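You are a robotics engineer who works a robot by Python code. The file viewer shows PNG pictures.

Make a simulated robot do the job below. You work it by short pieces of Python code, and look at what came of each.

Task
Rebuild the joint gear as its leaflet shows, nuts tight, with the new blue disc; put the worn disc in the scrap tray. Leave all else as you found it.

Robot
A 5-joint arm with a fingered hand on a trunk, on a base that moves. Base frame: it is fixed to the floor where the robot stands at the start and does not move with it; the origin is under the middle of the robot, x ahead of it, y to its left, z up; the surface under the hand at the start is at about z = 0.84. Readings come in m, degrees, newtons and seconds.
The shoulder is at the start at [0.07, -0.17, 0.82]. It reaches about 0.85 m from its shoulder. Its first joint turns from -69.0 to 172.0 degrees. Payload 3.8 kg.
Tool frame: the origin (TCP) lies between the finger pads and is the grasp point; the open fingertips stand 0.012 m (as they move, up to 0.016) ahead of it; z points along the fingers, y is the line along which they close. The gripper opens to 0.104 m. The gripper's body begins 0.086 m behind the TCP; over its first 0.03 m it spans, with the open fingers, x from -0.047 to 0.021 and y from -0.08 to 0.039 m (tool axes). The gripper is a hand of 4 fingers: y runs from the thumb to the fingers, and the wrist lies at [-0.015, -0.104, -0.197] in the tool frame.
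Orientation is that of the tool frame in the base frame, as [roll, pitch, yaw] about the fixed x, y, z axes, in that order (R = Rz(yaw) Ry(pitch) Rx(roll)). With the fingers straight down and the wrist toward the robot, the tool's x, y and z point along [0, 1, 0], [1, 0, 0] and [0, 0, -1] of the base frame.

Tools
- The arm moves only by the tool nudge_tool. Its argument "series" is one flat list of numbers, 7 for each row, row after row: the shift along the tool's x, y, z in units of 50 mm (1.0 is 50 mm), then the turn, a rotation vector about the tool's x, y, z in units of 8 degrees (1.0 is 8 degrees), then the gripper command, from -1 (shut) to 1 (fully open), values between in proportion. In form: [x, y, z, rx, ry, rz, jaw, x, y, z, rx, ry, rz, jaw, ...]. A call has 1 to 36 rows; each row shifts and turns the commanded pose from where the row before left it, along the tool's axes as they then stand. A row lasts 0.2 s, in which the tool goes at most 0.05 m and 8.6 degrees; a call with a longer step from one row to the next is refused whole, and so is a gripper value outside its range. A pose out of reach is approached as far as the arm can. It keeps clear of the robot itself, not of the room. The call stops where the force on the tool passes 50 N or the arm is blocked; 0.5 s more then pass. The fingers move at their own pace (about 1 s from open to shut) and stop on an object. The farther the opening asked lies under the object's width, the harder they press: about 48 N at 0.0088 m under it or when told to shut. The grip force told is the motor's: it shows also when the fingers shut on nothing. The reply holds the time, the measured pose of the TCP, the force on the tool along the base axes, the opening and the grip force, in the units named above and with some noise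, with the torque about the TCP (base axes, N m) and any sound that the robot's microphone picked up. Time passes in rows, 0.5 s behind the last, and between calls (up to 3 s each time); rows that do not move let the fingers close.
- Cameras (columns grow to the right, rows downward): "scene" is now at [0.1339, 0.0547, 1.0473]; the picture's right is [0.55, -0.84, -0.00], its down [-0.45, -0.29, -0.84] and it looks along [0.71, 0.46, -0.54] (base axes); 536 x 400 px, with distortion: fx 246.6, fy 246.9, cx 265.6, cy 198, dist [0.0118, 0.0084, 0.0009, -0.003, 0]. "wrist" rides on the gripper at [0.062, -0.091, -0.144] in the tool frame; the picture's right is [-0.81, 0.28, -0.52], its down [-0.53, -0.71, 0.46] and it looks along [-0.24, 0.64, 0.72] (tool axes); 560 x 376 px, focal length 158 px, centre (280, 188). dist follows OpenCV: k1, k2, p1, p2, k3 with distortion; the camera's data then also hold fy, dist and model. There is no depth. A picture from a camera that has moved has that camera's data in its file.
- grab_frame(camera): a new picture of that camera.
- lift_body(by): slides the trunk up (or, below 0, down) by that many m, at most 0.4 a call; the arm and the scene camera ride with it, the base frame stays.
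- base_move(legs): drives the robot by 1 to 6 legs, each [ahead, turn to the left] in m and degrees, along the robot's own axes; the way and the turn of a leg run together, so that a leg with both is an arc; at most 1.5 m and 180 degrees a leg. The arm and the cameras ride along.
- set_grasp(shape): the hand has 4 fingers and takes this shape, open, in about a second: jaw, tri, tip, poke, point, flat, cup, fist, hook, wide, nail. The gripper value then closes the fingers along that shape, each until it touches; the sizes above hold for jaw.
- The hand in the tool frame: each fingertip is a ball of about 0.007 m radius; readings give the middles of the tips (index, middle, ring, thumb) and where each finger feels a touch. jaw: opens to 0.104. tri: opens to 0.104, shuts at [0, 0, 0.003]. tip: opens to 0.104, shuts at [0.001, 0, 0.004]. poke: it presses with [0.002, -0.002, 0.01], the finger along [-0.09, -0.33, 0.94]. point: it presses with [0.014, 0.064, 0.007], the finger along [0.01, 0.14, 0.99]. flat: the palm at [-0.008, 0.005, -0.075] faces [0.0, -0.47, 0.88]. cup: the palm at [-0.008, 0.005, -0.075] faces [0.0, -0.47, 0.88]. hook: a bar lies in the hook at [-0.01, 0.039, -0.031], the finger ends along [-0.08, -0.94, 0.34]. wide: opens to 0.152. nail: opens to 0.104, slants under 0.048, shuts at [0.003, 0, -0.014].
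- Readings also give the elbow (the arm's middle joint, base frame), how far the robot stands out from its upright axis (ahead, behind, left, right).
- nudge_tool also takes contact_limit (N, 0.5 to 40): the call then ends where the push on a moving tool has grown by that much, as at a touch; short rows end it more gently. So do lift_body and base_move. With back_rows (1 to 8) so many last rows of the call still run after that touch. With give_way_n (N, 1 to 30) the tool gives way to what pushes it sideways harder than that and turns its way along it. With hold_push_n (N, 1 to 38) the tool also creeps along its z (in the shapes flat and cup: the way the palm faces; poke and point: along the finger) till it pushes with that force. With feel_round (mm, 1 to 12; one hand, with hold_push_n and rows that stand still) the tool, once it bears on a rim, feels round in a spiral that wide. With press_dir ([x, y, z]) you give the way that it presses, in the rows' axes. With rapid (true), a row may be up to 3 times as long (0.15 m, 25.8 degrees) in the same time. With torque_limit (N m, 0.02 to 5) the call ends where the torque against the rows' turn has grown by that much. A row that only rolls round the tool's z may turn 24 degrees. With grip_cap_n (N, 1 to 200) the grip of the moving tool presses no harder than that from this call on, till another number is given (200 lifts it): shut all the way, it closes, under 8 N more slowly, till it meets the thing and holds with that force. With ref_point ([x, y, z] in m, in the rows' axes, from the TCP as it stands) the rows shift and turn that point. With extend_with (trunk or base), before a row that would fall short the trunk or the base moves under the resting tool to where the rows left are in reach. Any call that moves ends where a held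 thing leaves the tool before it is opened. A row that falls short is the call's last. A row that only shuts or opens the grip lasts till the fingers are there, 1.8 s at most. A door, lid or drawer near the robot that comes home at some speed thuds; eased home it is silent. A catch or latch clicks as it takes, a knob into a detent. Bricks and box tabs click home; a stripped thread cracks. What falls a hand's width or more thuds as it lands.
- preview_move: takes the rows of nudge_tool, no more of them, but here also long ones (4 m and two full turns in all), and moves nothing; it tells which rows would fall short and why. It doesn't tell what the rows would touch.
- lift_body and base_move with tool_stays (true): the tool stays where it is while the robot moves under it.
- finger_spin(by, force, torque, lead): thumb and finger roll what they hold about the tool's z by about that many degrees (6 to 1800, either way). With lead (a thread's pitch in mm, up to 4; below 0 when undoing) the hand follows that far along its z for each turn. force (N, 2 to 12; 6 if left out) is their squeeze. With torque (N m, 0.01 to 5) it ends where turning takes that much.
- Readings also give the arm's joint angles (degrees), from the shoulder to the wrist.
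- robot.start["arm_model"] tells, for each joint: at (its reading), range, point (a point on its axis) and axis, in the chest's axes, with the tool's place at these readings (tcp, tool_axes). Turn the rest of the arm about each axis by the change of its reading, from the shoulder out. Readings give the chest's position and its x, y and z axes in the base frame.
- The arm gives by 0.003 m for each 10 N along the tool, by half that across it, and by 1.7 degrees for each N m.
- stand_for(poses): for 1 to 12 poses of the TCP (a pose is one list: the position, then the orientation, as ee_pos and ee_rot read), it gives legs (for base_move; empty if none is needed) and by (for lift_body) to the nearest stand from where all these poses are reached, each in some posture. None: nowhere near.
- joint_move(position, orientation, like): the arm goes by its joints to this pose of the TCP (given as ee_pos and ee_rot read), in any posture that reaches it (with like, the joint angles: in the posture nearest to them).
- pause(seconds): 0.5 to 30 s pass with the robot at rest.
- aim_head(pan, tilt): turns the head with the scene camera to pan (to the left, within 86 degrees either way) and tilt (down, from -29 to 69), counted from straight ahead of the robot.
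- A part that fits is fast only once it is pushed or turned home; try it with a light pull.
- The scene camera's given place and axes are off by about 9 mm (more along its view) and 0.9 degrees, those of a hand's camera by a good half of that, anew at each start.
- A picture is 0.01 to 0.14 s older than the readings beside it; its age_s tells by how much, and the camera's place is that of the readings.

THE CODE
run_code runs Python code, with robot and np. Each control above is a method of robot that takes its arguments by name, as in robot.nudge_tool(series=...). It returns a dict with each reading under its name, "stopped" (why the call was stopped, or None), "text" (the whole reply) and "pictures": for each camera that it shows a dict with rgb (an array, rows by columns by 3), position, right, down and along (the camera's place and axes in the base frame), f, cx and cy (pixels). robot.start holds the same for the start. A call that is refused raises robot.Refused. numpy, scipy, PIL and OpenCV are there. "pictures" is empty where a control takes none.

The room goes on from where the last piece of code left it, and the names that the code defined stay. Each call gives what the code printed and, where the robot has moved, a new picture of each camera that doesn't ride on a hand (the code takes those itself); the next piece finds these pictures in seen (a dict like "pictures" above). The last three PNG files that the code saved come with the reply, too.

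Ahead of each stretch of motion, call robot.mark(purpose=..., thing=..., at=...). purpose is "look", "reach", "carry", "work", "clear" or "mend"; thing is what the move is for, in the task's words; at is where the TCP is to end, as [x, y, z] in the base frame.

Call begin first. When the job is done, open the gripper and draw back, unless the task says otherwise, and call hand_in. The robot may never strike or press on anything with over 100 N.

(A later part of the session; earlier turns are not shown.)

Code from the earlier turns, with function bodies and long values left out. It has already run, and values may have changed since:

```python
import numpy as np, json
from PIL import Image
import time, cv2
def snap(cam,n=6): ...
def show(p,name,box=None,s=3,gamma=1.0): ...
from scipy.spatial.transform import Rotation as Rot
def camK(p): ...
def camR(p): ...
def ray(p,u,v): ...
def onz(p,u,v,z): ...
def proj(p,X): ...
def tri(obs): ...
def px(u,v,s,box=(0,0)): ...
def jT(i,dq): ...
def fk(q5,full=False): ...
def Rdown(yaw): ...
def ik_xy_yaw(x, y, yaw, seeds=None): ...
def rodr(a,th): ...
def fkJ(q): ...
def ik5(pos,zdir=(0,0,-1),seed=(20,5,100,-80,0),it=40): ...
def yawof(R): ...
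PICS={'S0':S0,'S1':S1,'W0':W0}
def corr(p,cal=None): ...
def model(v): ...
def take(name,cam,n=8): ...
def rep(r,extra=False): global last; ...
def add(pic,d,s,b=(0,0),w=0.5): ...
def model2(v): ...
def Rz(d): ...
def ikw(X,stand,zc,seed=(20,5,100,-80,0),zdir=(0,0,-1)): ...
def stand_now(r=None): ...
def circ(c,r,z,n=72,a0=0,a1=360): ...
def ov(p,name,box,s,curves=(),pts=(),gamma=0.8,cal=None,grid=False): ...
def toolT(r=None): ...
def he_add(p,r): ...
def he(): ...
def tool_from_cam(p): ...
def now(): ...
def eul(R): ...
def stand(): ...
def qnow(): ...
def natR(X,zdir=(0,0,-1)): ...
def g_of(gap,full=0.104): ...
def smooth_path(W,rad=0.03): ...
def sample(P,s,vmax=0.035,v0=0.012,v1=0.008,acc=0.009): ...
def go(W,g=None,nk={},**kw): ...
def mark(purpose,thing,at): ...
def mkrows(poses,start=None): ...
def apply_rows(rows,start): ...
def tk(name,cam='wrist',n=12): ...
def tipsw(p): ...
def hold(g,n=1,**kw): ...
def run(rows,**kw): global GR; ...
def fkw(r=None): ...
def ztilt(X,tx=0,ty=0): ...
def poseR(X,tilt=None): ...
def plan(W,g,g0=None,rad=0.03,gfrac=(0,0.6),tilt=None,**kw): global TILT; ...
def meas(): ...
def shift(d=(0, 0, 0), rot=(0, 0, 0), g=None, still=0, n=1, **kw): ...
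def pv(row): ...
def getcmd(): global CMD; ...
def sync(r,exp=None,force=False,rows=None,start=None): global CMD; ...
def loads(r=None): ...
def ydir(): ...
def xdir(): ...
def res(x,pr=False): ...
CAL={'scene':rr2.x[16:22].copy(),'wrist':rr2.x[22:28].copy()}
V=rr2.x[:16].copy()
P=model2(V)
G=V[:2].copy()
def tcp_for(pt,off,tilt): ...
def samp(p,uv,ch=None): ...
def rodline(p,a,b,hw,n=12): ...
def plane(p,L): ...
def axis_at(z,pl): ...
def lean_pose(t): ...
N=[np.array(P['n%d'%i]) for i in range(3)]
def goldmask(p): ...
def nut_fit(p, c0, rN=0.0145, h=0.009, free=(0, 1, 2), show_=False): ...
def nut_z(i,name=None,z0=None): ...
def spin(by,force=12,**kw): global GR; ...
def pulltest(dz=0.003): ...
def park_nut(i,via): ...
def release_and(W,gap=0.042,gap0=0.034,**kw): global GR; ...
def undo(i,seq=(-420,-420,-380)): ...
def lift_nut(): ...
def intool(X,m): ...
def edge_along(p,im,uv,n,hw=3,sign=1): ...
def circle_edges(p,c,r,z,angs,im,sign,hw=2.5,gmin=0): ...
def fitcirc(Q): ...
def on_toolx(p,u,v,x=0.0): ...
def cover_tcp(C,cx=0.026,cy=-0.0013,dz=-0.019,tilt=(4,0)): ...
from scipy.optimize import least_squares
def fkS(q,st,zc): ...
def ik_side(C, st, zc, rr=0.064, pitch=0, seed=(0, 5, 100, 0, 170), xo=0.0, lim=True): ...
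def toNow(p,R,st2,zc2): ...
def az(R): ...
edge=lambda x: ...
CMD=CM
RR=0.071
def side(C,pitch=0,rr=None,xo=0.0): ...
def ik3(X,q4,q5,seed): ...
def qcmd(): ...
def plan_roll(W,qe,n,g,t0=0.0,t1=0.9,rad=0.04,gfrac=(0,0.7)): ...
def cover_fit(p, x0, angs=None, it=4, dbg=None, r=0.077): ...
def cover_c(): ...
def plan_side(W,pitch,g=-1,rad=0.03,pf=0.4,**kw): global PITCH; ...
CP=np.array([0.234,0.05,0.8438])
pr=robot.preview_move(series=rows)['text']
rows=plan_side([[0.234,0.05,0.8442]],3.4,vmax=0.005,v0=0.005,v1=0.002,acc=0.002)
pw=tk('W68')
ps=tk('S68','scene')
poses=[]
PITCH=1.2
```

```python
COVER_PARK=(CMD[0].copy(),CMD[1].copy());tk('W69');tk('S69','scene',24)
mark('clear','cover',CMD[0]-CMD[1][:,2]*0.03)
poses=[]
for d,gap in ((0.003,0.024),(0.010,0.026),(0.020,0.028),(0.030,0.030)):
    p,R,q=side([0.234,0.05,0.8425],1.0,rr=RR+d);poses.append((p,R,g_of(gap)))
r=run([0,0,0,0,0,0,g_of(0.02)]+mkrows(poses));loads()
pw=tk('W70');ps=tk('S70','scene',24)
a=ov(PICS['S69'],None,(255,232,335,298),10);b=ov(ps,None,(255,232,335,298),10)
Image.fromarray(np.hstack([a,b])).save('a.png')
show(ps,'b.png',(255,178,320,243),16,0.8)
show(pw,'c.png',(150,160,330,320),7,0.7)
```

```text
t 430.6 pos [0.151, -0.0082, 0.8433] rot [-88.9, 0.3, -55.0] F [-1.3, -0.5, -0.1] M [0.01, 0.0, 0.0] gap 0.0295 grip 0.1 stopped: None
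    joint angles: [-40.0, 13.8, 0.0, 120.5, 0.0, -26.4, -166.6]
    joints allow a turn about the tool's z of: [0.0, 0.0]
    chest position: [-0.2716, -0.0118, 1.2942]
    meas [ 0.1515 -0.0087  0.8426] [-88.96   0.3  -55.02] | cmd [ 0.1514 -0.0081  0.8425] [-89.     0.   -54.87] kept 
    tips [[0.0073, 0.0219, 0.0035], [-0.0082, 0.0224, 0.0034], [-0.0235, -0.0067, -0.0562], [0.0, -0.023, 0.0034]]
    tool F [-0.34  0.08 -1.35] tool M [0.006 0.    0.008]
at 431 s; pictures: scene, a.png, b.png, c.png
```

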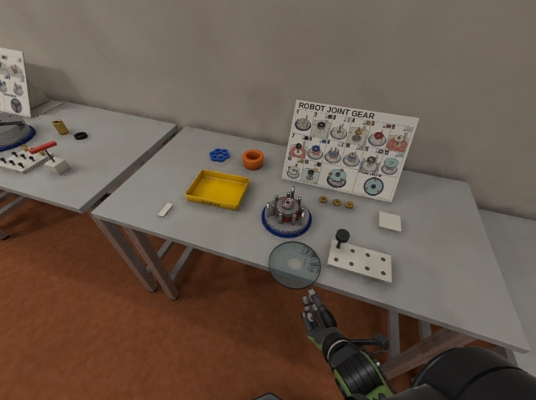

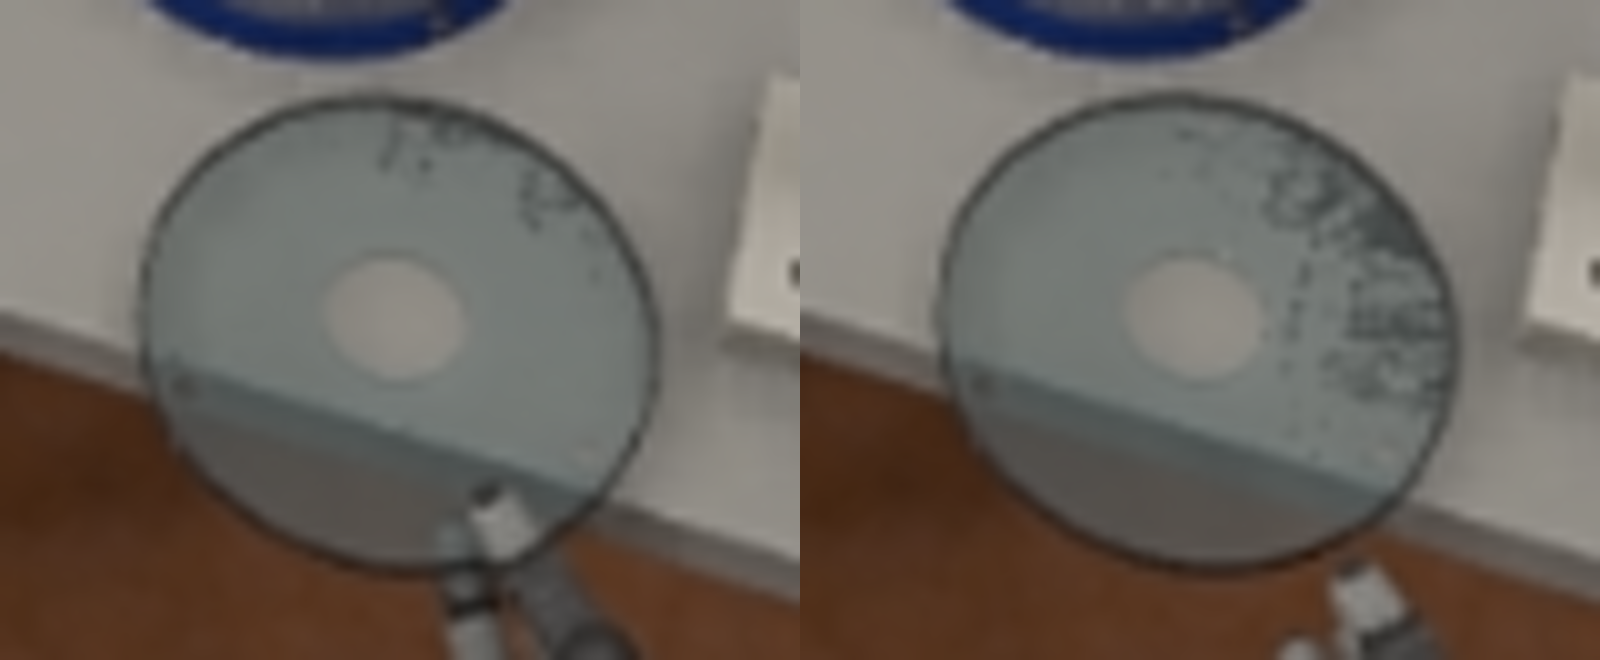

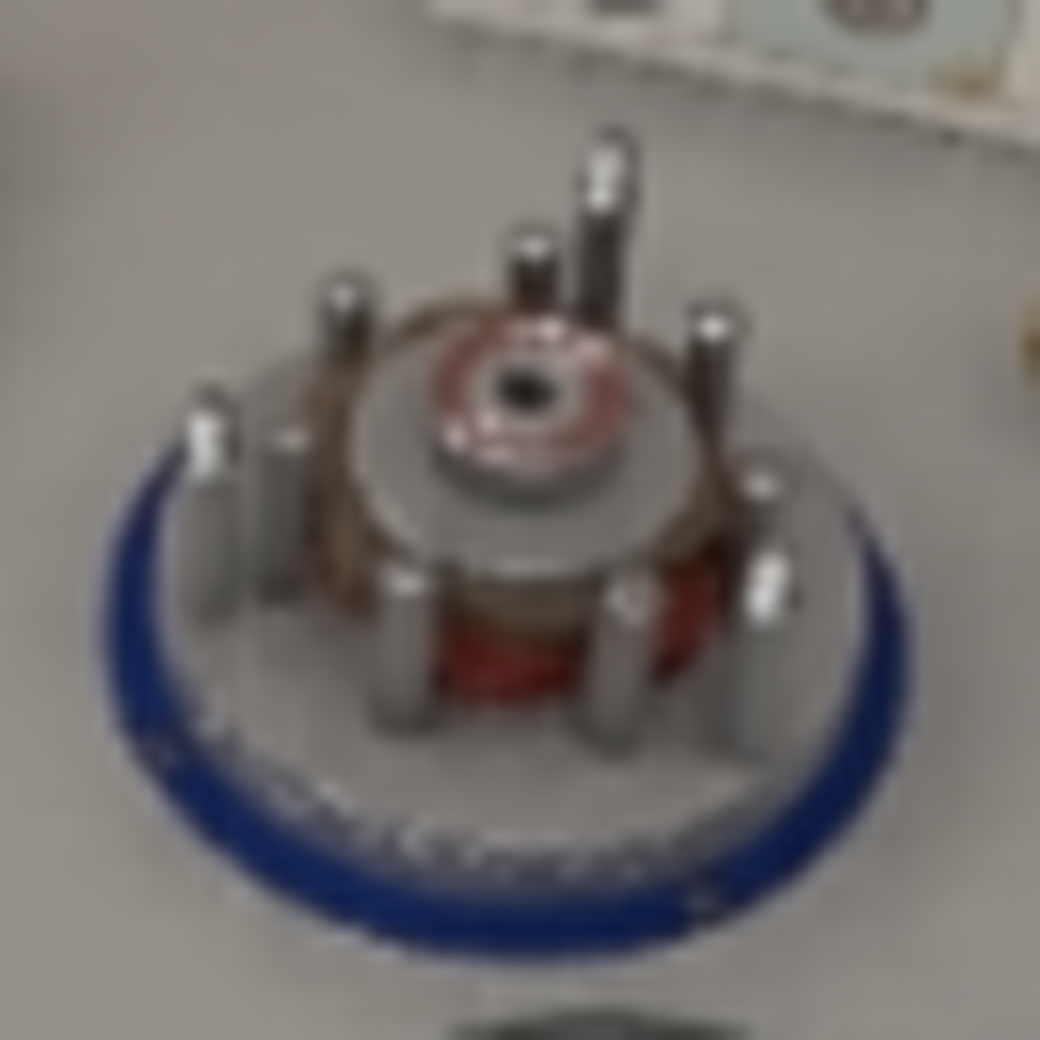

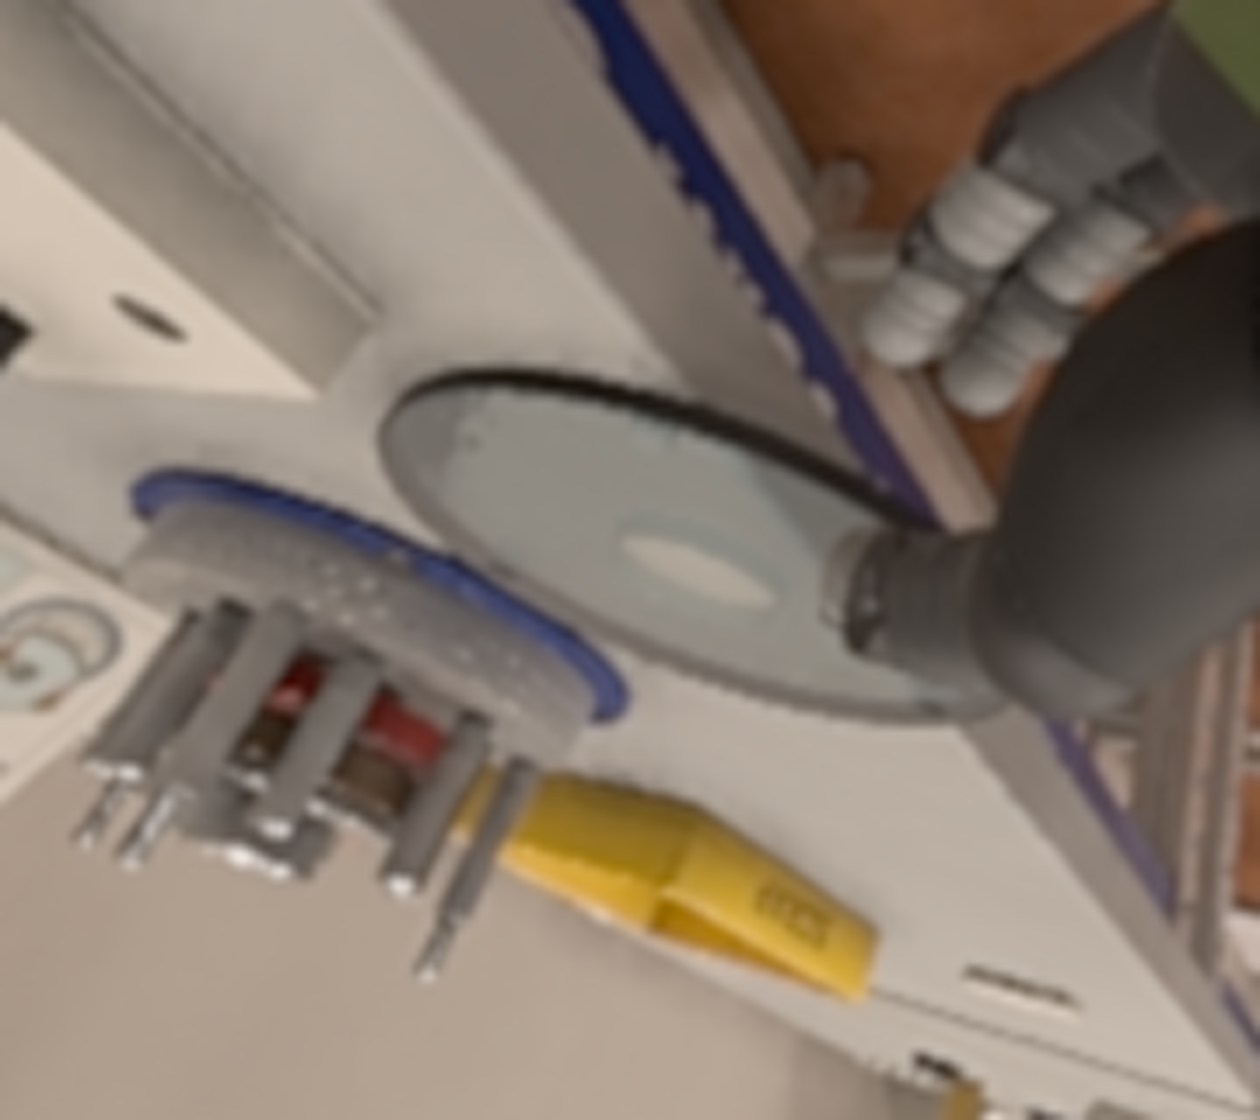

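```python
from scipy.ndimage import label,binary_dilation,binary_fill_holes
def rays(c,U,Vv):
    K,d=camK(c);x=cv2.undistortPoints(np.stack([U,Vv],-1).reshape(-1,1,2).astype(float),K,d)[:,0]
    w=np.c_[x,np.ones(len(x))];n=np.linalg.norm(w,axis=1);return w/n[:,None],n**-3.
def blob(p,X,rad,kind):
    c=corr(p);X=np.array(X,float);v=camR(c)@(X-c['position'])
    if v[2]<0.03: return None
    u=proj(c,X)[0];D=np.linalg.norm(v);H,W_=p['rgb'].shape[:2]
    h=int(p['f']*rad/D*(D/v[2])**2*1.5+6)
    x0,y0=int(u[0])-h,int(u[1])-h
    if x0<0 or y0<0 or x0+2*h>=W_ or y0+2*h>=H: return None
    a=p['rgb'][y0:y0+2*h+1,x0:x0+2*h+1].astype(float);s=a.sum(2)+1
    f={'brass':(a[...,0]-a[...,2])/s,'orange':(a[...,0]-a[...,2])/s,'blue':(a[...,2]-a[...,0])/s,'dark':-s/3}[kind]
    if kind=='dark':
        bg=np.percentile(f,30);fg=f[h-3:h+4,h-3:h+4].max();th=bg+0.35*(fg-bg)
        if bg>-120 or fg-bg<35: return None
    else:
        bg=np.percentile(f,25) if kind!='blue' else np.median(f);fg=np.percentile(f,97);th=bg+0.4*(fg-bg)
        if fg-bg<0.1: return None
    S=4;F=cv2.resize(f,None,fx=S,fy=S,interpolation=cv2.INTER_CUBIC);L,n=label(binary_fill_holes(F>th))
    ys,xs=np.mgrid[:F.shape[0],:F.shape[1]];dd=np.hypot(xs/S-h,ys/S-h)+1e3*(L==0);k=L.flat[np.argmin(dd)]
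    if k==0 or dd.min()>4: return None
    M=L==k
    if M[0].any() or M[-1].any() or M[:,0].any() or M[:,-1].any(): return None
    ring=binary_dilation(M,iterations=12)&~binary_dilation(M,iterations=6)
    Sb=cv2.resize(s/3,None,fx=S,fy=S)[ring]
    if np.percentile(Sb,3)<0.62*np.median(Sb): return None
    w,wt=rays(c,(xs[M]+.5)/S-.5+x0,(ys[M]+.5)/S-.5+y0);m=(w*wt[:,None]).sum(0)
    K,d=camK(c);uv=cv2.projectPoints(m[None],np.zeros(3),np.zeros(3),K,d)[0][0,0]
    return uv,np.sqrt(wt.sum()/S/S/np.pi)*D/p['f']
c=corr(PICS['S61'])
HOL=[onz(c,u/2.5-.3,v/2.5-.3,0.8575) for u,v in ((881,627),(919,637),(958,648),(840,649),(878,660),(918,671),(958,683))]
FE={'h%d'%i:(h,0.006,'dark') for i,h in enumerate(HOL)}
FE.update(n2=([0.515,-0.095,0.847],0.016,'brass'),n0=([0.515,-0.05,0.847],0.016,'brass'),n1=([0.516,-0.002,0.847],0.016,'brass'),blue=([0.664,0.475,0.845],0.048,'blue'),ring=([0.648,0.313,0.864],0.045,'orange'))
OBS=[]
names=[n for n in PICS if n not in('tmp','S0','S1','W0')]
for n in names:
    k=int(n[1:]);row=[]
    for f,(X,rad,kind) in FE.items():
        if f[0]=='n' and k<41: continue
        b=blob(PICS[n],X,rad,kind)
        if b is not None:
            e=b[0]-proj(corr(PICS[n]),X)[0];OBS.append((n,f,b[0],b[1]));row.append('%s(%.1f,%.1f|%.1f)'%(f,e[0],e[1],b[1]*1000))
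    if row and (k%4==0 or k>59): print(n,' '.join(row))
print(len(OBS))
```

```text
S4 h0(0.5,0.2|6.1) h1(0.3,0.4|6.0) h2(0.3,0.4|5.9) h4(0.3,0.1|6.2) h5(0.0,0.3|6.1) h6(0.1,0.0|6.3) blue(-0.0,0.2|35.7) ring(-0.1,-0.4|44.6)
W4 blue(-0.4,0.5|33.5) ring(0.1,0.0|43.8)
W8 blue(-1.4,0.2|31.1)
W12 blue(-0.0,0.7|31.2) ring(0.4,0.4|42.9)
S12 h0(0.5,0.1|6.1) h1(0.4,0.3|6.0) h2(0.2,0.4|5.8) h4(0.3,0.1|6.3) h5(-0.0,0.3|6.2) h6(0.1,0.0|6.2) blue(-0.0,0.2|35.7) ring(-0.1,-0.4|44.6)
W16 blue(-0.7,0.0|31.0)
W20 blue(-0.7,0.6|31.5) ring(-0.4,0.3|43.1)
S20 h0(0.5,0.2|6.2) h1(0.3,0.3|5.9) h2(0.1,0.5|5.9) h4(0.2,0.1|6.3) h5(-0.1,0.3|6.3) h6(0.0,0.1|6.2) blue(-0.0,0.2|35.7) ring(-0.1,-0.4|44.7)
W24 h0(0.5,1.2|6.2) h1(0.3,1.7|5.9) h2(0.0,1.5|5.5) h3(0.6,1.1|6.5) h4(0.4,1.0|6.2) h5(-0.1,1.6|6.0) h6(0.1,1.2|5.7)
S24 h0(0.3,0.2|6.5) h3(0.1,0.1|6.0) h4(0.1,0.1|6.6) blue(-0.0,0.2|36.7) ring(-0.1,-0.4|45.1)
W28 h2(1.1,2.4|5.3) h3(1.2,2.2|6.3) h4(1.4,2.3|6.0) h5(1.0,2.7|5.9) h6(1.4,2.5|5.5) ring(0.9,1.2|41.0)
W32 blue(-0.9,0.2|30.0)
W36 blue(-0.5,0.8|32.6)
S36 h1(0.2,0.4|6.4) h2(0.1,0.3|6.4) h5(-0.0,0.2|6.4) h6(-0.0,-0.0|6.2) blue(-0.0,0.2|36.6) ring(-0.1,-0.4|45.1)
S60 h0(0.3,0.3|6.3) h1(0.1,0.3|6.4) h2(0.0,0.4|6.5) h4(0.1,0.0|6.6) h5(-0.0,0.2|6.4) h6(0.0,0.1|6.2) n2(0.1,-0.6|14.4) n0(0.5,-0.4|14.2) blue(-0.1,0.2|36.7) ring(-0.1,-0.4|45.1)
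S61 h0(0.1,0.0|6.2) h1(0.2,0.2|6.1) h2(-0.0,0.1|6.0) h3(0.0,-0.1|6.0) h4(0.2,-0.2|6.2) h5(-0.0,0.1|6.2) h6(0.0,-0.1|6.1) n2(0.2,-0.8|14.3) n0(0.3,-0.6|14.0) n1(-0.1,-0.6|14.5) blue(-0.1,0.0|35.7)
W61 n2(0.7,-0.3|13.1) n0(0.7,-0.2|13.1) blue(-0.6,0.0|32.4)
W62 h0(2.3,5.5|6.0) h3(1.9,6.0|6.6) n1(1.3,3.0|12.8) blue(0.8,0.9|25.1) ring(-1.0,4.2|31.0)
S62 h1(0.2,0.1|6.0) h2(-0.1,0.1|6.0) h4(0.2,-0.2|6.3) h5(-0.0,0.1|6.2) h6(-0.0,-0.1|6.1) n2(0.2,-0.8|14.2) n0(0.3,-0.6|14.0) n1(-0.0,-0.6|14.3) blue(-0.1,0.0|35.7) ring(-0.0,-0.5|44.4)
W63 n0(0.3,2.7|13.1) blue(0.8,0.7|25.1) ring(-1.1,3.1|33.5)
W64 n1(0.7,2.9|13.0) blue(0.8,0.7|25.1) ring(-1.0,3.3|33.3)
W65 n1(1.6,3.2|13.1) blue(1.2,0.7|25.2) ring(-0.3,3.0|34.2)
W66 n0(0.1,2.7|13.2) n1(0.5,2.9|13.2)
S66 h0(0.1,-0.0|6.3) h1(0.2,0.2|6.0) h2(-0.1,0.1|6.0) h4(0.1,-0.2|6.2) h5(-0.0,0.1|6.3) h6(-0.0,-0.2|6.1) n2(0.2,-0.8|14.2) n0(0.3,-0.7|13.9) n1(-0.0,-0.6|14.4) blue(-0.2,0.0|35.6) ring(-0.1,-0.5|44.4)
W67 h0(1.0,3.6|3.9) h1(2.2,4.9|3.9) h3(0.6,3.5|4.0) h4(0.5,4.2|4.2) h5(2.5,6.6|4.4) n2(1.5,1.9|11.5) n0(1.5,1.5|11.0)
S67 h0(0.2,0.0|6.2) h1(0.2,0.1|6.1) h2(-0.0,0.1|6.1) h3(0.1,-0.2|6.0) h4(0.2,-0.2|6.2) h5(-0.0,0.0|6.1) h6(0.0,-0.2|6.0) n2(0.2,-0.8|14.2) n0(0.3,-0.7|14.0) n1(-0.0,-0.6|14.4) blue(-0.1,0.0|35.7) ring(-0.0,-0.5|44.4)
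W68 h0(1.3,4.1|3.4) h1(2.8,5.4|3.3) h3(0.9,3.9|3.5) h4(1.2,4.8|3.7) h5(3.7,7.5|3.8) n2(1.7,1.9|10.9) n0(1.1,1.5|10.6)
S68 h0(0.1,0.0|6.2) h1(0.1,0.2|6.1) h2(-0.1,0.1|6.0) h3(0.0,-0.2|6.1) h4(0.2,-0.2|6.2) h5(-0.1,0.0|6.2) h6(-0.0,-0.2|6.0) n2(0.2,-0.8|14.2) n0(0.3,-0.7|14.0) n1(-0.1,-0.6|14.4) blue(-0.2,0.0|35.7) ring(-0.1,-0.5|44.4)
W69 h0(1.7,4.0|3.5) h1(3.7,5.5|3.5) h3(0.8,3.8|3.6) h4(1.4,4.9|3.8) h5(4.5,7.9|4.0) n2(2.2,1.8|11.1) n0(1.6,1.5|11.0)
S69 h0(0.2,0.0|6.2) h1(0.1,0.1|6.0) h2(-0.0,0.1|6.0) h3(0.1,-0.2|6.1) h4(0.3,-0.2|6.2) h5(-0.1,-0.0|6.1) h6(0.0,-0.2|6.0) n2(0.2,-0.8|14.3) n0(0.3,-0.7|14.0) n1(-0.1,-0.6|14.3) blue(-0.1,0.0|35.7) ring(-0.0,-0.5|44.4)
W70 h0(1.4,3.5|3.3) h1(3.1,4.7|3.4) h3(0.9,3.4|3.5) h4(1.2,4.1|3.6) h5(3.4,6.1|3.7) n2(2.0,1.7|11.0) n0(1.5,1.6|10.8)
S70 h0(0.1,-0.0|6.1) h1(0.1,0.1|6.1) h2(-0.1,0.0|6.0) h3(0.1,-0.2|6.1) h4(0.1,-0.2|6.2) h5(-0.1,-0.1|6.1) h6(-0.0,-0.2|6.0) n2(0.2,-0.8|14.3) n0(0.3,-0.7|14.1) n1(-0.1,-0.7|14.3) blue(-0.1,0.0|35.7) ring(-0.1,-0.5|44.5)
359
at 431 s; pictures: none, as the robot has not moved
```

```python
def flange_pts(p):
    c=corr(p);a=p['rgb'].astype(float);im=cv2.GaussianBlur((a[...,2]-a[...,0])/(a.sum(2)+30),(0,0),0.4);lum=a.mean(2);H,W_=lum.shape;out=[]
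    for an in np.radians(np.arange(0,360,8)):
        d=np.array([np.cos(an),np.sin(an)]);t=np.array([-d[1],d[0]]);X=np.array([*(G[:2]+d*0.087),0.842])
        v=camR(c)@(X-c['position'])
        if v[2]<0.04: continue
        u=proj(c,[X,X+[*(t*.001),0],X+[*(d*.001),0]])
        if not(12<u[0,0]<W_-12 and 12<u[0,1]<H-12): continue
        tt=u[1]-u[0];n=np.array([-tt[1],tt[0]]);n/=np.linalg.norm(n)
        if n@(u[2]-u[0])<0:n=-n
        s=np.linspace(-6,6,121);f=samp(p,u[0]+s[:,None]*n,im);L=samp(p,u[0]+s[:,None]*n,lum);R_=samp(p,u[0]+s[:,None]*n,a[...,0])
        k=np.argmin(np.gradient(f)[15:-25])+15
        if f[max(k-25,0):k].max()<0.17 or abs(f[k+22]+0.04)>0.05 or L[k+22]<105: continue
        g=np.gradient(R_);k=np.argmax(g[k-10:k+11])+k-10
        side_=d@(c['position'][:2]-X[:2])>0
        out.append((an,side_,u[0]+n*s[k],n))
    return out
use=[n for n in names if n[0]=='W' or n in('S2','S3','S4','S24','S41','S60','S61','S62','S67','S70')]
FL={n:flange_pts(PICS[n]) for n in use};print({n:len(v) for n,v in FL.items()})
OB=[o for o in OBS if o[0] in use and not(o[1] in('blue','ring') and o[0][0]=='W' and int(o[0][1:])>=62)]
use=[n for n in use if len(FL[n])>4 or sum(o[0]==n for o in OB)>2];OB=[o for o in OB if o[0] in use]
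fk=list(FE);nF=len(fk)
def camp(p,cal,dp):
    q=corr(p,{p['cam']:cal});q['position']=q['position']+dp[:3];R=camR(q)@Rot.from_rotvec(dp[3:]).as_matrix();q['right'],q['down'],q['along']=R;return q
PL={n:{k:v for k,v in PICS[n].items() if k not in('rgb','r')} for n in use}
def resid(x,split=False):
    cal={'wrist':x[:6],'scene':x[6:12]};gx,gy,rf,zb,zt=x[12:17];F=x[17:17+3*nF].reshape(-1,3);DP=x[17+3*nF:].reshape(-1,6);out=[];per={}
    for i,n in enumerate(use):
        c=camp(PL[n],cal[PL[n]['cam']],DP[i]);e=[]
        o=[o for o in OB if o[0]==n]
        if o: e.append(((proj(c,[F[fk.index(a[1])] for a in o])-[a[2] for a in o])/np.array([[0.6 if a[1] in('blue','ring') else 0.3] for a in o])).ravel())
        if FL[n]:
            X=[[gx+rf*np.cos(a),gy+rf*np.sin(a),zb if s else zt] for a,s,_,_ in FL[n]]
            e.append(((proj(c,X)-[f[2] for f in FL[n]])*[f[3] for f in FL[n]]).sum(1)/0.4)
        per[n]=np.concatenate(e);out+=[per[n],DP[i,:3]/0.0005,DP[i,3:]/0.0015]
    out+=[x[:3]/0.004,x[3:6]/0.008,x[6:9]/0.007,x[9:12]/0.012,[(zb-0.8408)/0.001,(zt-zb-0.002)/0.002]]
    return per if split else np.concatenate(out)
x0=np.r_[CAL['wrist'],CAL['scene'],G[0],G[1],0.087,0.8408,0.843,np.concatenate([FE[k][0] for k in fk]),np.zeros(6*len(use))]
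from scipy.sparse import lil_matrix
r0=resid(x0);S=lil_matrix((len(r0),len(x0)));S[:,:17+3*nF]=1;per=resid(x0,True);i0=0
for i,n in enumerate(use):
    m=len(per[n])+6;S[i0:i0+m,17+3*nF+6*i:17+3*nF+6*i+6]=1;i0+=m
import time;t=time.time()
sol=least_squares(resid,x0,jac_sparsity=S,loss='soft_l1',x_scale=0.001,max_nfev=25,tr_options=dict(atol=1e-10,btol=1e-10,maxiter=3000));x=sol.x
print(time.time()-t,'cost',np.sum(r0**2),np.sum(sol.fun**2),len(r0))
print('wrist',x[:6],'scene',x[6:12],'G',x[12:17]);print(dict(zip(fk,np.round(x[17:17+3*nF].reshape(-1,3),4).tolist())))
DP=x[17+3*nF:].reshape(-1,6);print('pose noise',DP.std(0));per=resid(x,True);print({n:round(float(np.sqrt(np.mean(v**2))),1) for n,v in per.items()})
BX=x.copy()
```

```text
{'S2': 7, 'W2': 0, 'S3': 4, 'W3': 6, 'S4': 10, 'W4': 8, 'W5': 11, 'W6': 10, 'W7': 9, 'W8': 9, 'W9': 10, 'W10': 8, 'W11': 11, 'W12': 11, 'W13': 11, 'W14': 11, 'W15': 10, 'W16': 10, 'W17': 10, 'W18': 9, 'W19': 11, 'W20': 9, 'W21': 9, 'W22': 9, 'W23': 10, 'W24': 13, 'S24': 15, 'W25': 13, 'W26': 14, 'W27': 15, 'W28': 15, 'W29': 12, 'W30': 12, 'W31': 12, 'W32': 13, 'W33': 13, 'W34': 13, 'W35': 0, 'W36': 0, 'W37': 0, 'W38': 12, 'W39': 15, 'W40': 0, 'W41': 10, 'S41': 10, 'W42': 8, 'W43': 9, 'W44': 8, 'W45': 8, 'W46': 8, 'W60': 8, 'S60': 12, 'S61': 0, 'W61': 16, 'W62': 3, 'S62': 13, 'W63': 2, 'W64': 2, 'W65': 0, 'W66': 2, 'W67': 11, 'S67': 12, 'W68': 6, 'W69': 8, 'W70': 8, 'S70': 18}
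41.70418071746826 cost 11229.075392504472 162.62104141005284 1370
wrist [-0.0009 -0.0061 -0.0026 -0.0023 -0.0027  0.0054] scene [ 0.0012 -0.0007 -0.0067  0.0181 -0.0062  0.0138] G [0.4024 0.1142 0.0872 0.8402 0.8432]
{'h0': [0.3165, -0.1105, 0.8595], 'h1': [0.3149, -0.1544, 0.8595], 'h2': [0.3132, -0.1985, 0.8594], 'h3': [0.2724, -0.065, 0.8593], 'h4': [0.2706, -0.1088, 0.8594], 'h5': [0.2689, -0.1527, 0.8595], 'h6': [0.2672, -0.1966, 0.8596], 'n2': [0.518, -0.0929, 0.848], 'n0': [0.5171, -0.0481, 0.848], 'n1': [0.5172, 0.001, 0.8487], 'blue': [0.661, 0.4787, 0.8439], 'ring': [0.6515, 0.3188, 0.8609]}
pose noise [0.0004 0.0003 0.0002 0.0005 0.0007 0.0004]
{'S2': 0.2, 'S3': 0.3, 'W3': 0.2, 'S4': 0.2, 'W4': 0.2, 'W5': 0.1, 'W6': 0.3, 'W7': 0.2, 'W8': 0.2, 'W9': 0.2, 'W10': 0.2, 'W11': 0.2, 'W12': 0.3, 'W13': 0.1, 'W14': 0.2, 'W15': 0.1, 'W16': 0.3, 'W17': 0.3, 'W18': 0.2, 'W19': 0.2, 'W20': 0.3, 'W21': 0.2, 'W22': 0.2, 'W23': 0.2, 'W24': 0.3, 'S24': 0.2, 'W25': 0.3, 'W26': 0.2, 'W27': 0.4, 'W28': 0.3, 'W29': 0.2, 'W30': 0.2, 'W31': 0.2, 'W32': 0.2, 'W33': 0.2, 'W34': 0.3, 'W38': 0.3, 'W39': 0.3, 'W41': 0.2, 'S41': 0.2, 'W42': 0.3, 'W43': 0.3, 'W44': 0.2, 'W45': 0.2, 'W46': 0.1, 'W60': 0.1, 'S60': 0.2, 'S61': 0.2, 'W61': 0.3, 'W62': 0.2, 'S62': 0.3, 'W67': 0.3, 'S67': 0.3, 'W68': 0.2, 'W69': 0.3, 'W70': 0.3, 'S70': 0.2}
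at 431 s; pictures: none, as the robot has not moved
```

```python
CAL_OLD=dict(CAL);G_OLD=np.array(G).copy()
CAL={'wrist':BX[:6].copy(),'scene':BX[6:12].copy()};G=np.array(G,float);G[:2]=BX[12:14];print(G,P,V if len(str(V))<300 else '',N)
FW=dict(zip(fk,BX[17:17+3*nF].reshape(-1,3)))
for k in FE: FE[k]=(FW[k],)+FE[k][1:]
for i,n in enumerate(use): PICS[n]['dp']=DP[i]
def corr(p,cal=None):
    c=(cal or CAL)[p['cam']]; R=camR(p);R2=Rot.from_rotvec(c[3:]).as_matrix()@R
    q=dict(p); q['position']=np.array(p['position'])+R.T@c[:3]
    if 'dp' in p and cal is None: q['position']=q['position']+p['dp'][:3];R2=R2@Rot.from_rotvec(p['dp'][3:]).as_matrix()
    q['right'],q['down'],q['along']=R2
    return q
def refine(p,skip=(),verbose=True):
    p.pop('dp',None);fl=flange_pts(p);ob=[]
    for f,(X,rad,kind) in FE.items():
        if f in skip or f in GONE: continue
        b=blob(p,X,rad,kind)
        if b is not None and np.linalg.norm(b[0]-proj(corr(p),X)[0])<2.5: ob.append((X,b[0],0.6 if f in('blue','ring') else 0.2))
    pl={k:v for k,v in p.items() if k not in('rgb','r')}
    def res(d):
        c=camp(pl,CAL[p['cam']],d);e=[d[:3]/0.0005,d[3:]/0.0012]
        if ob: e.append(((proj(c,[o[0] for o in ob])-[o[1] for o in ob])/np.array([[o[2]] for o in ob])).ravel())
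        if fl: e.append(((proj(c,[[G[0]+BX[14]*np.cos(a),G[1]+BX[14]*np.sin(a),BX[15] if s else BX[16]] for a,s,_,_ in fl])-[f[2] for f in fl])*[f[3] for f in fl]).sum(1)/0.25)
        return np.concatenate(e)
    s=least_squares(res,np.zeros(6),loss='soft_l1',x_scale=0.001);p['dp']=s.x
    if verbose: print('   refine',len(fl),len(ob),np.round(s.x*1000,2),'rms',np.round(np.sqrt(np.mean(s.fun**2)),2))
GONE=set()
p=PICS['W70']
vert=lambda xy,z0,z1:np.c_[np.full(30,xy[0]),np.full(30,xy[1]),np.linspace(z0,z1,30)]
a=ov(p,None,(155,240,235,305),16,[circ(G,0.033,0.90,60),circ(G,0.0185,0.919,40),circ(G,0.078,0.8633,100)],gamma=0.6)
Image.fromarray(a).save('a.png')
ov(PICS['W67'],'b.png',(168,222,245,290),16,[],gamma=0.6)
ov(PICS['W66'],'c.png',(230,160,300,235),16,[],gamma=0.6)
```

```text
[0.4024 0.1142] {'n0': [np.float64(0.468972730587865), np.float64(0.10925796052621474), np.float64(0.9322110231180921)], 'p0': [np.float64(0.468972730587865), np.float64(0.10925796052621474), np.float64(0.863319924212243)], 'n1': [np.float64(0.3712566827922357), np.float64(0.1714488283234726), np.float64(0.9322110231180921)], 'p1': [np.float64(0.3712566827922357), np.float64(0.1714488283234726), np.float64(0.863319924212243)], 'n2': [np.float64(0.36625583529422545), np.float64(0.05572881467641436), np.float64(0.9322110231180921)], 'p2': [np.float64(0.36625583529422545), np.float64(0.05572881467641436), np.float64(0.863319924212243)], 't0': [np.float64(0.45113816787617617), np.float64(0.1211755473074455), np.float64(0.9096093359673837)], 'b0': [np.float64(0.45113816787617617), np.float64(0.1211755473074455), np.float64(0.863319924212243)], 't1': [np.float64(0.4256378380073489), np.float64(0.15606683563556153), np.float64(0.9096093359673837)], 'b1': [np.float64(0.4256378380073489), np.float64(0.15606683563556153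), np.float64(0.863319924212243)], 't2': [np.float64(0.38245953471131094), np.float64(0.1578842373770855), np.float64(0.9096093359673837)], 'b2': [np.float64(0.38245953471131094), np.float64(0.1578842373770855), np.float64(0.863319924212243)], 't3': [np.float64(0.3541174010468523), np.float64(0.12525921195241047), np.float64(0.9096093359673837)], 'b3': [np.float64(0.3541174010468523), np.float64(0.12525921195241047), np.float64(0.863319924212243)], 't4': [np.float64(0.36195364173747613), np.float64(0.08275906893555293), np.float64(0.9096093359673837)], 'b4': [np.float64(0.36195364173747613), np.float64(0.08275906893555293), np.float64(0.863319924212243)], 't5': [np.float64(0.4000674077129635), np.float64(0.06238728286313127), np.float64(0.9096093359673837)], 'b5': [np.float64(0.4000674077129635), np.float64(0.06238728286313127), np.float64(0.863319924212243)], 't6': [np.float64(0.43975825581463324), np.float64(0.07948422415638343), np.float64(0.9096093359673837)], 'b6': [np.float64(0.43975825581463324), np.float64(0.07948422415638343), np.float64(0.863319924212243)], 's0': [np.float64(0.3468767468274177), np.float64(0.17263462526388249), np.float64(0.8457721225027051)], 's1': [np.float64(0.34167232546959353), np.float64(0.05686019844467618), np.float64(0.8457721225027051)], 's2': [np.float64(0.4574467522887998), np.float64(0.05165577708685201), np.float64(0.8457721225027051)], 's3': [np.float64(0.462651173646624), np.float64(0.16743020390605828), np.float64(0.8457721225027051)], 'k': [np.float64(0.40216174955810874), np.float64(0.11214520117536723), np.float64(0.9375230421386402)]} [  0.4022   0.1121   0.0669  -2.4745   0.9322   0.9375   0.0498  10.447    0.9096   0.8633   0.0819 132.4261   0.0774   0.917    0.0872   0.8408] [array([0.469 , 0.1093, 0.9322]), array([0.3713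, 0.1714, 0.9322]), array([0.3663, 0.0557, 0.9322])]
at 431 s; pictures: a.png, b.png, c.png
```

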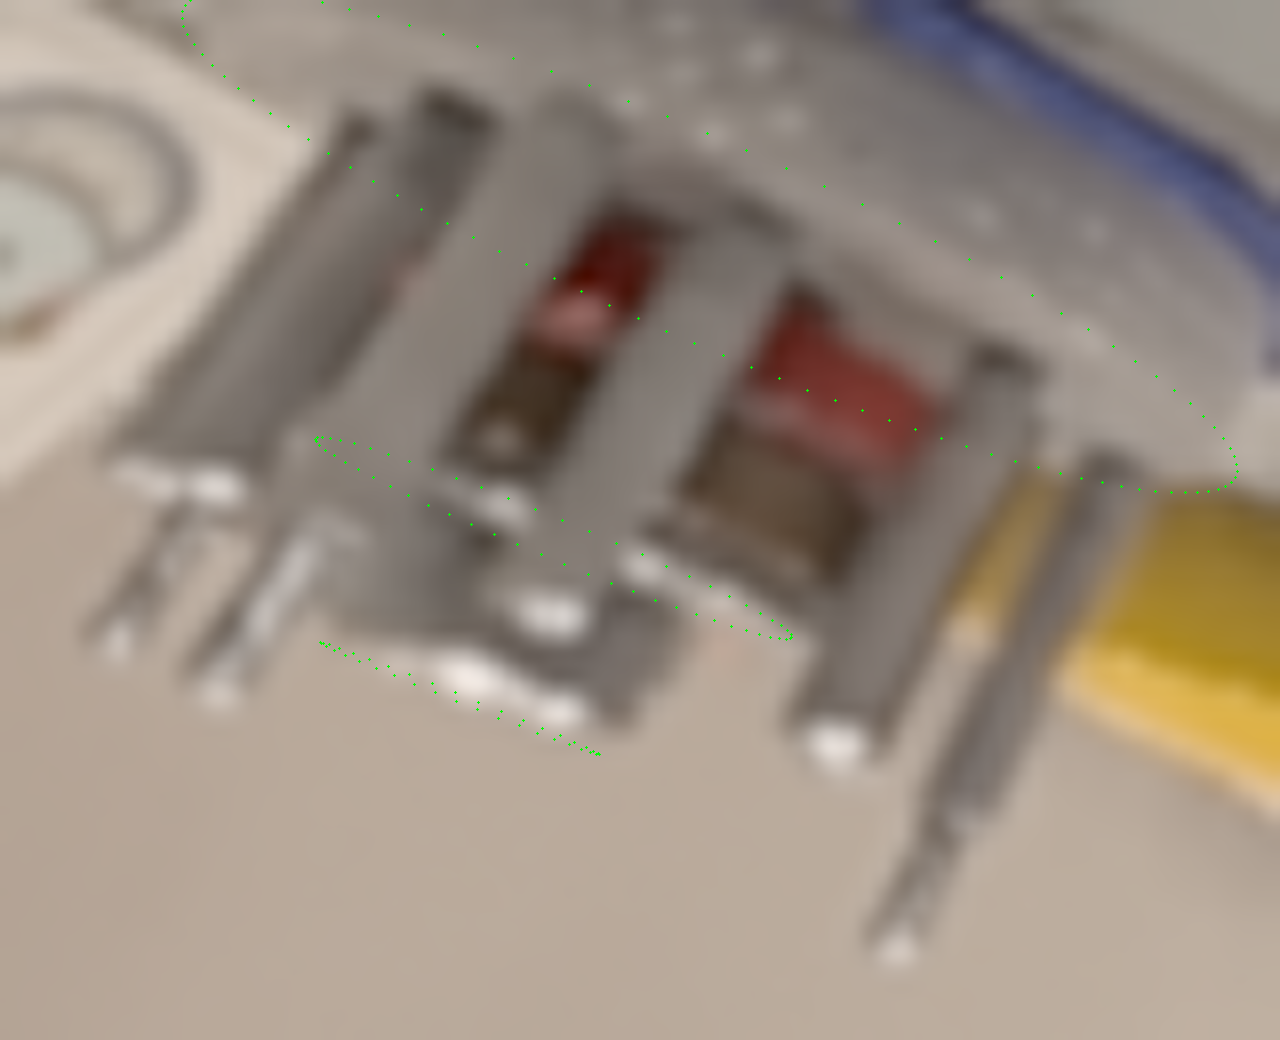

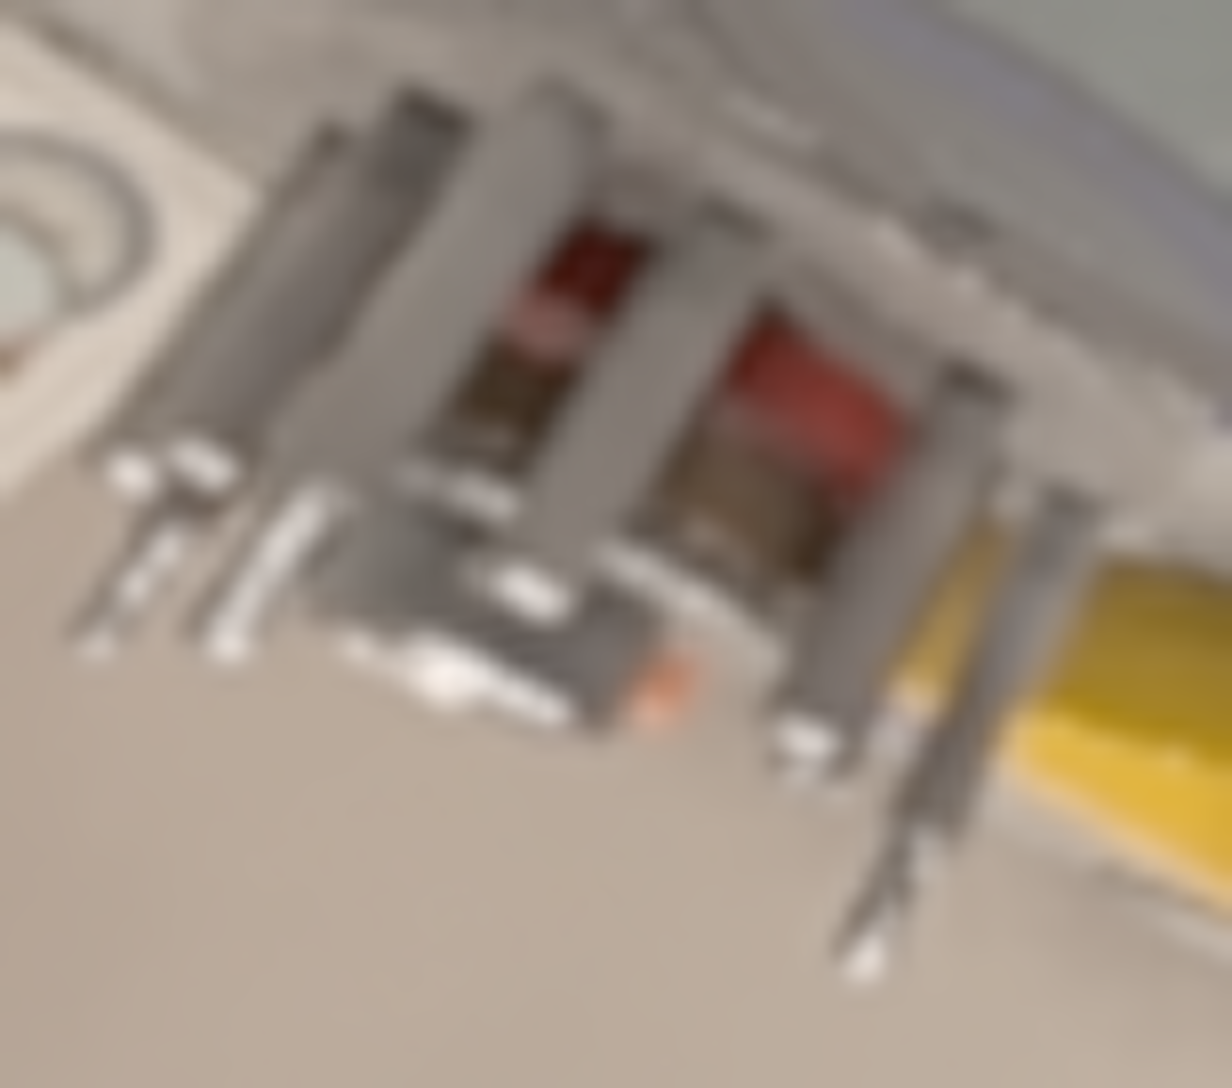

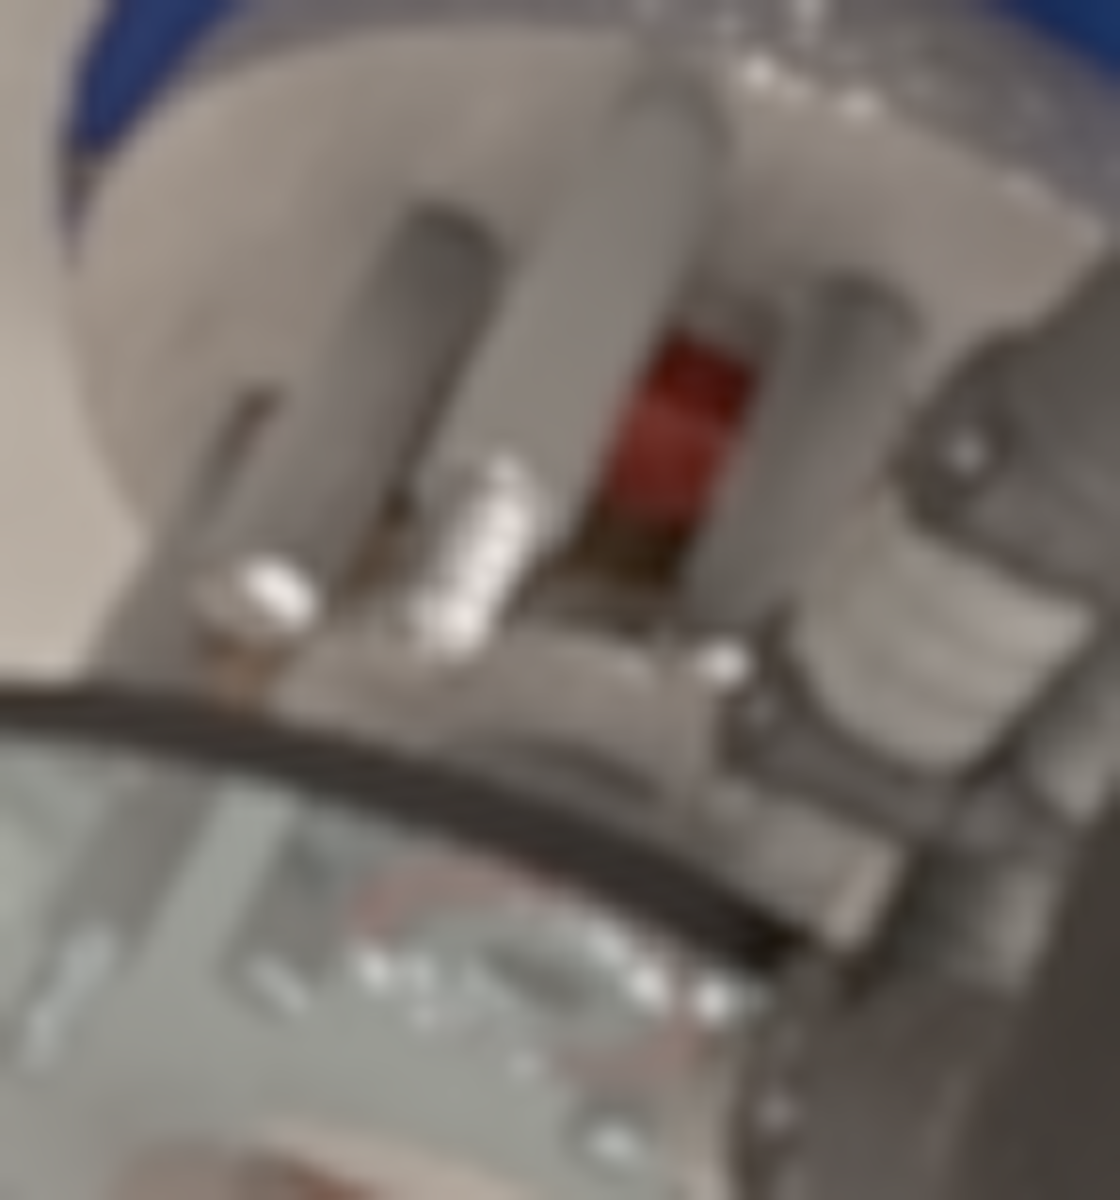

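```python
from PIL import ImageDraw
def rect_side(p,off,zr=(0.855,0.935),w=0.085,res=0.00014,gamma=0.7):
    c=corr(p);d=G-c['position'][:2];d/=np.linalg.norm(d);rt=np.array([d[1],-d[0]])
    s=np.arange(-w,w,res);z=np.arange(zr[1],zr[0],-res);Sg,Z=np.meshgrid(s,z)
    X=np.c_[(G-d*off)[None]+Sg.reshape(-1,1)*rt,Z.ravel()];uv=proj(c,X).reshape(*Sg.shape,2).astype(np.float32)
    a=cv2.remap(p['rgb'].astype(np.float32),uv[...,0],uv[...,1],cv2.INTER_CUBIC);a=(255*(np.clip(a,0,255)/255)**gamma).astype(np.uint8)
    im=Image.fromarray(a);D=ImageDraw.Draw(im)
    for zz in np.arange(np.ceil(zr[0]*200)/200,zr[1],0.005):
        y=(zr[1]-zz)/res
        for x in range(0,a.shape[1],24): D.line([x,y,x+2,y],fill=(0,255,0))
        D.text((2,y-10),'%.3f'%zz,fill=(255,255,0))
    for ss in np.arange(-0.08,0.081,0.01): x=(ss+w)/res;D.line([x,0,x,8],fill=(0,255,0));D.text((x,10),'%d'%round(ss*1000),fill=(255,255,0))
    return np.array(im)
def rect_top(p,c0,z,w=0.07,res=0.00014,gamma=0.7,raw=False):
    # picture up = +x, picture right = -y
    c=corr(p);s=np.arange(-w,w,res);A,B=np.meshgrid(s,s)
    X=np.c_[c0[0]-B.ravel(),c0[1]-A.ravel(),np.full(A.size,z)];uv=proj(c,X).reshape(*A.shape,2).astype(np.float32)
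    a=cv2.remap(p['rgb'].astype(np.float32),uv[...,0],uv[...,1],cv2.INTER_CUBIC)
    return a if raw else (255*(np.clip(a,0,255)/255)**gamma).astype(np.uint8)
Image.fromarray(np.vstack([rect_side(PICS['W69'],0.04),rect_side(PICS['W69'],0.0)])).save('a.png')
print(corr(PICS['W69'])['position'])
Image.fromarray(rect_top(PICS['W60'],G,0.893,w=0.08,res=0.00015)).save('b.png')
```

```text
[ 0.0879 -0.1289  0.9269]
at 431 s; pictures: a.png, b.png
```

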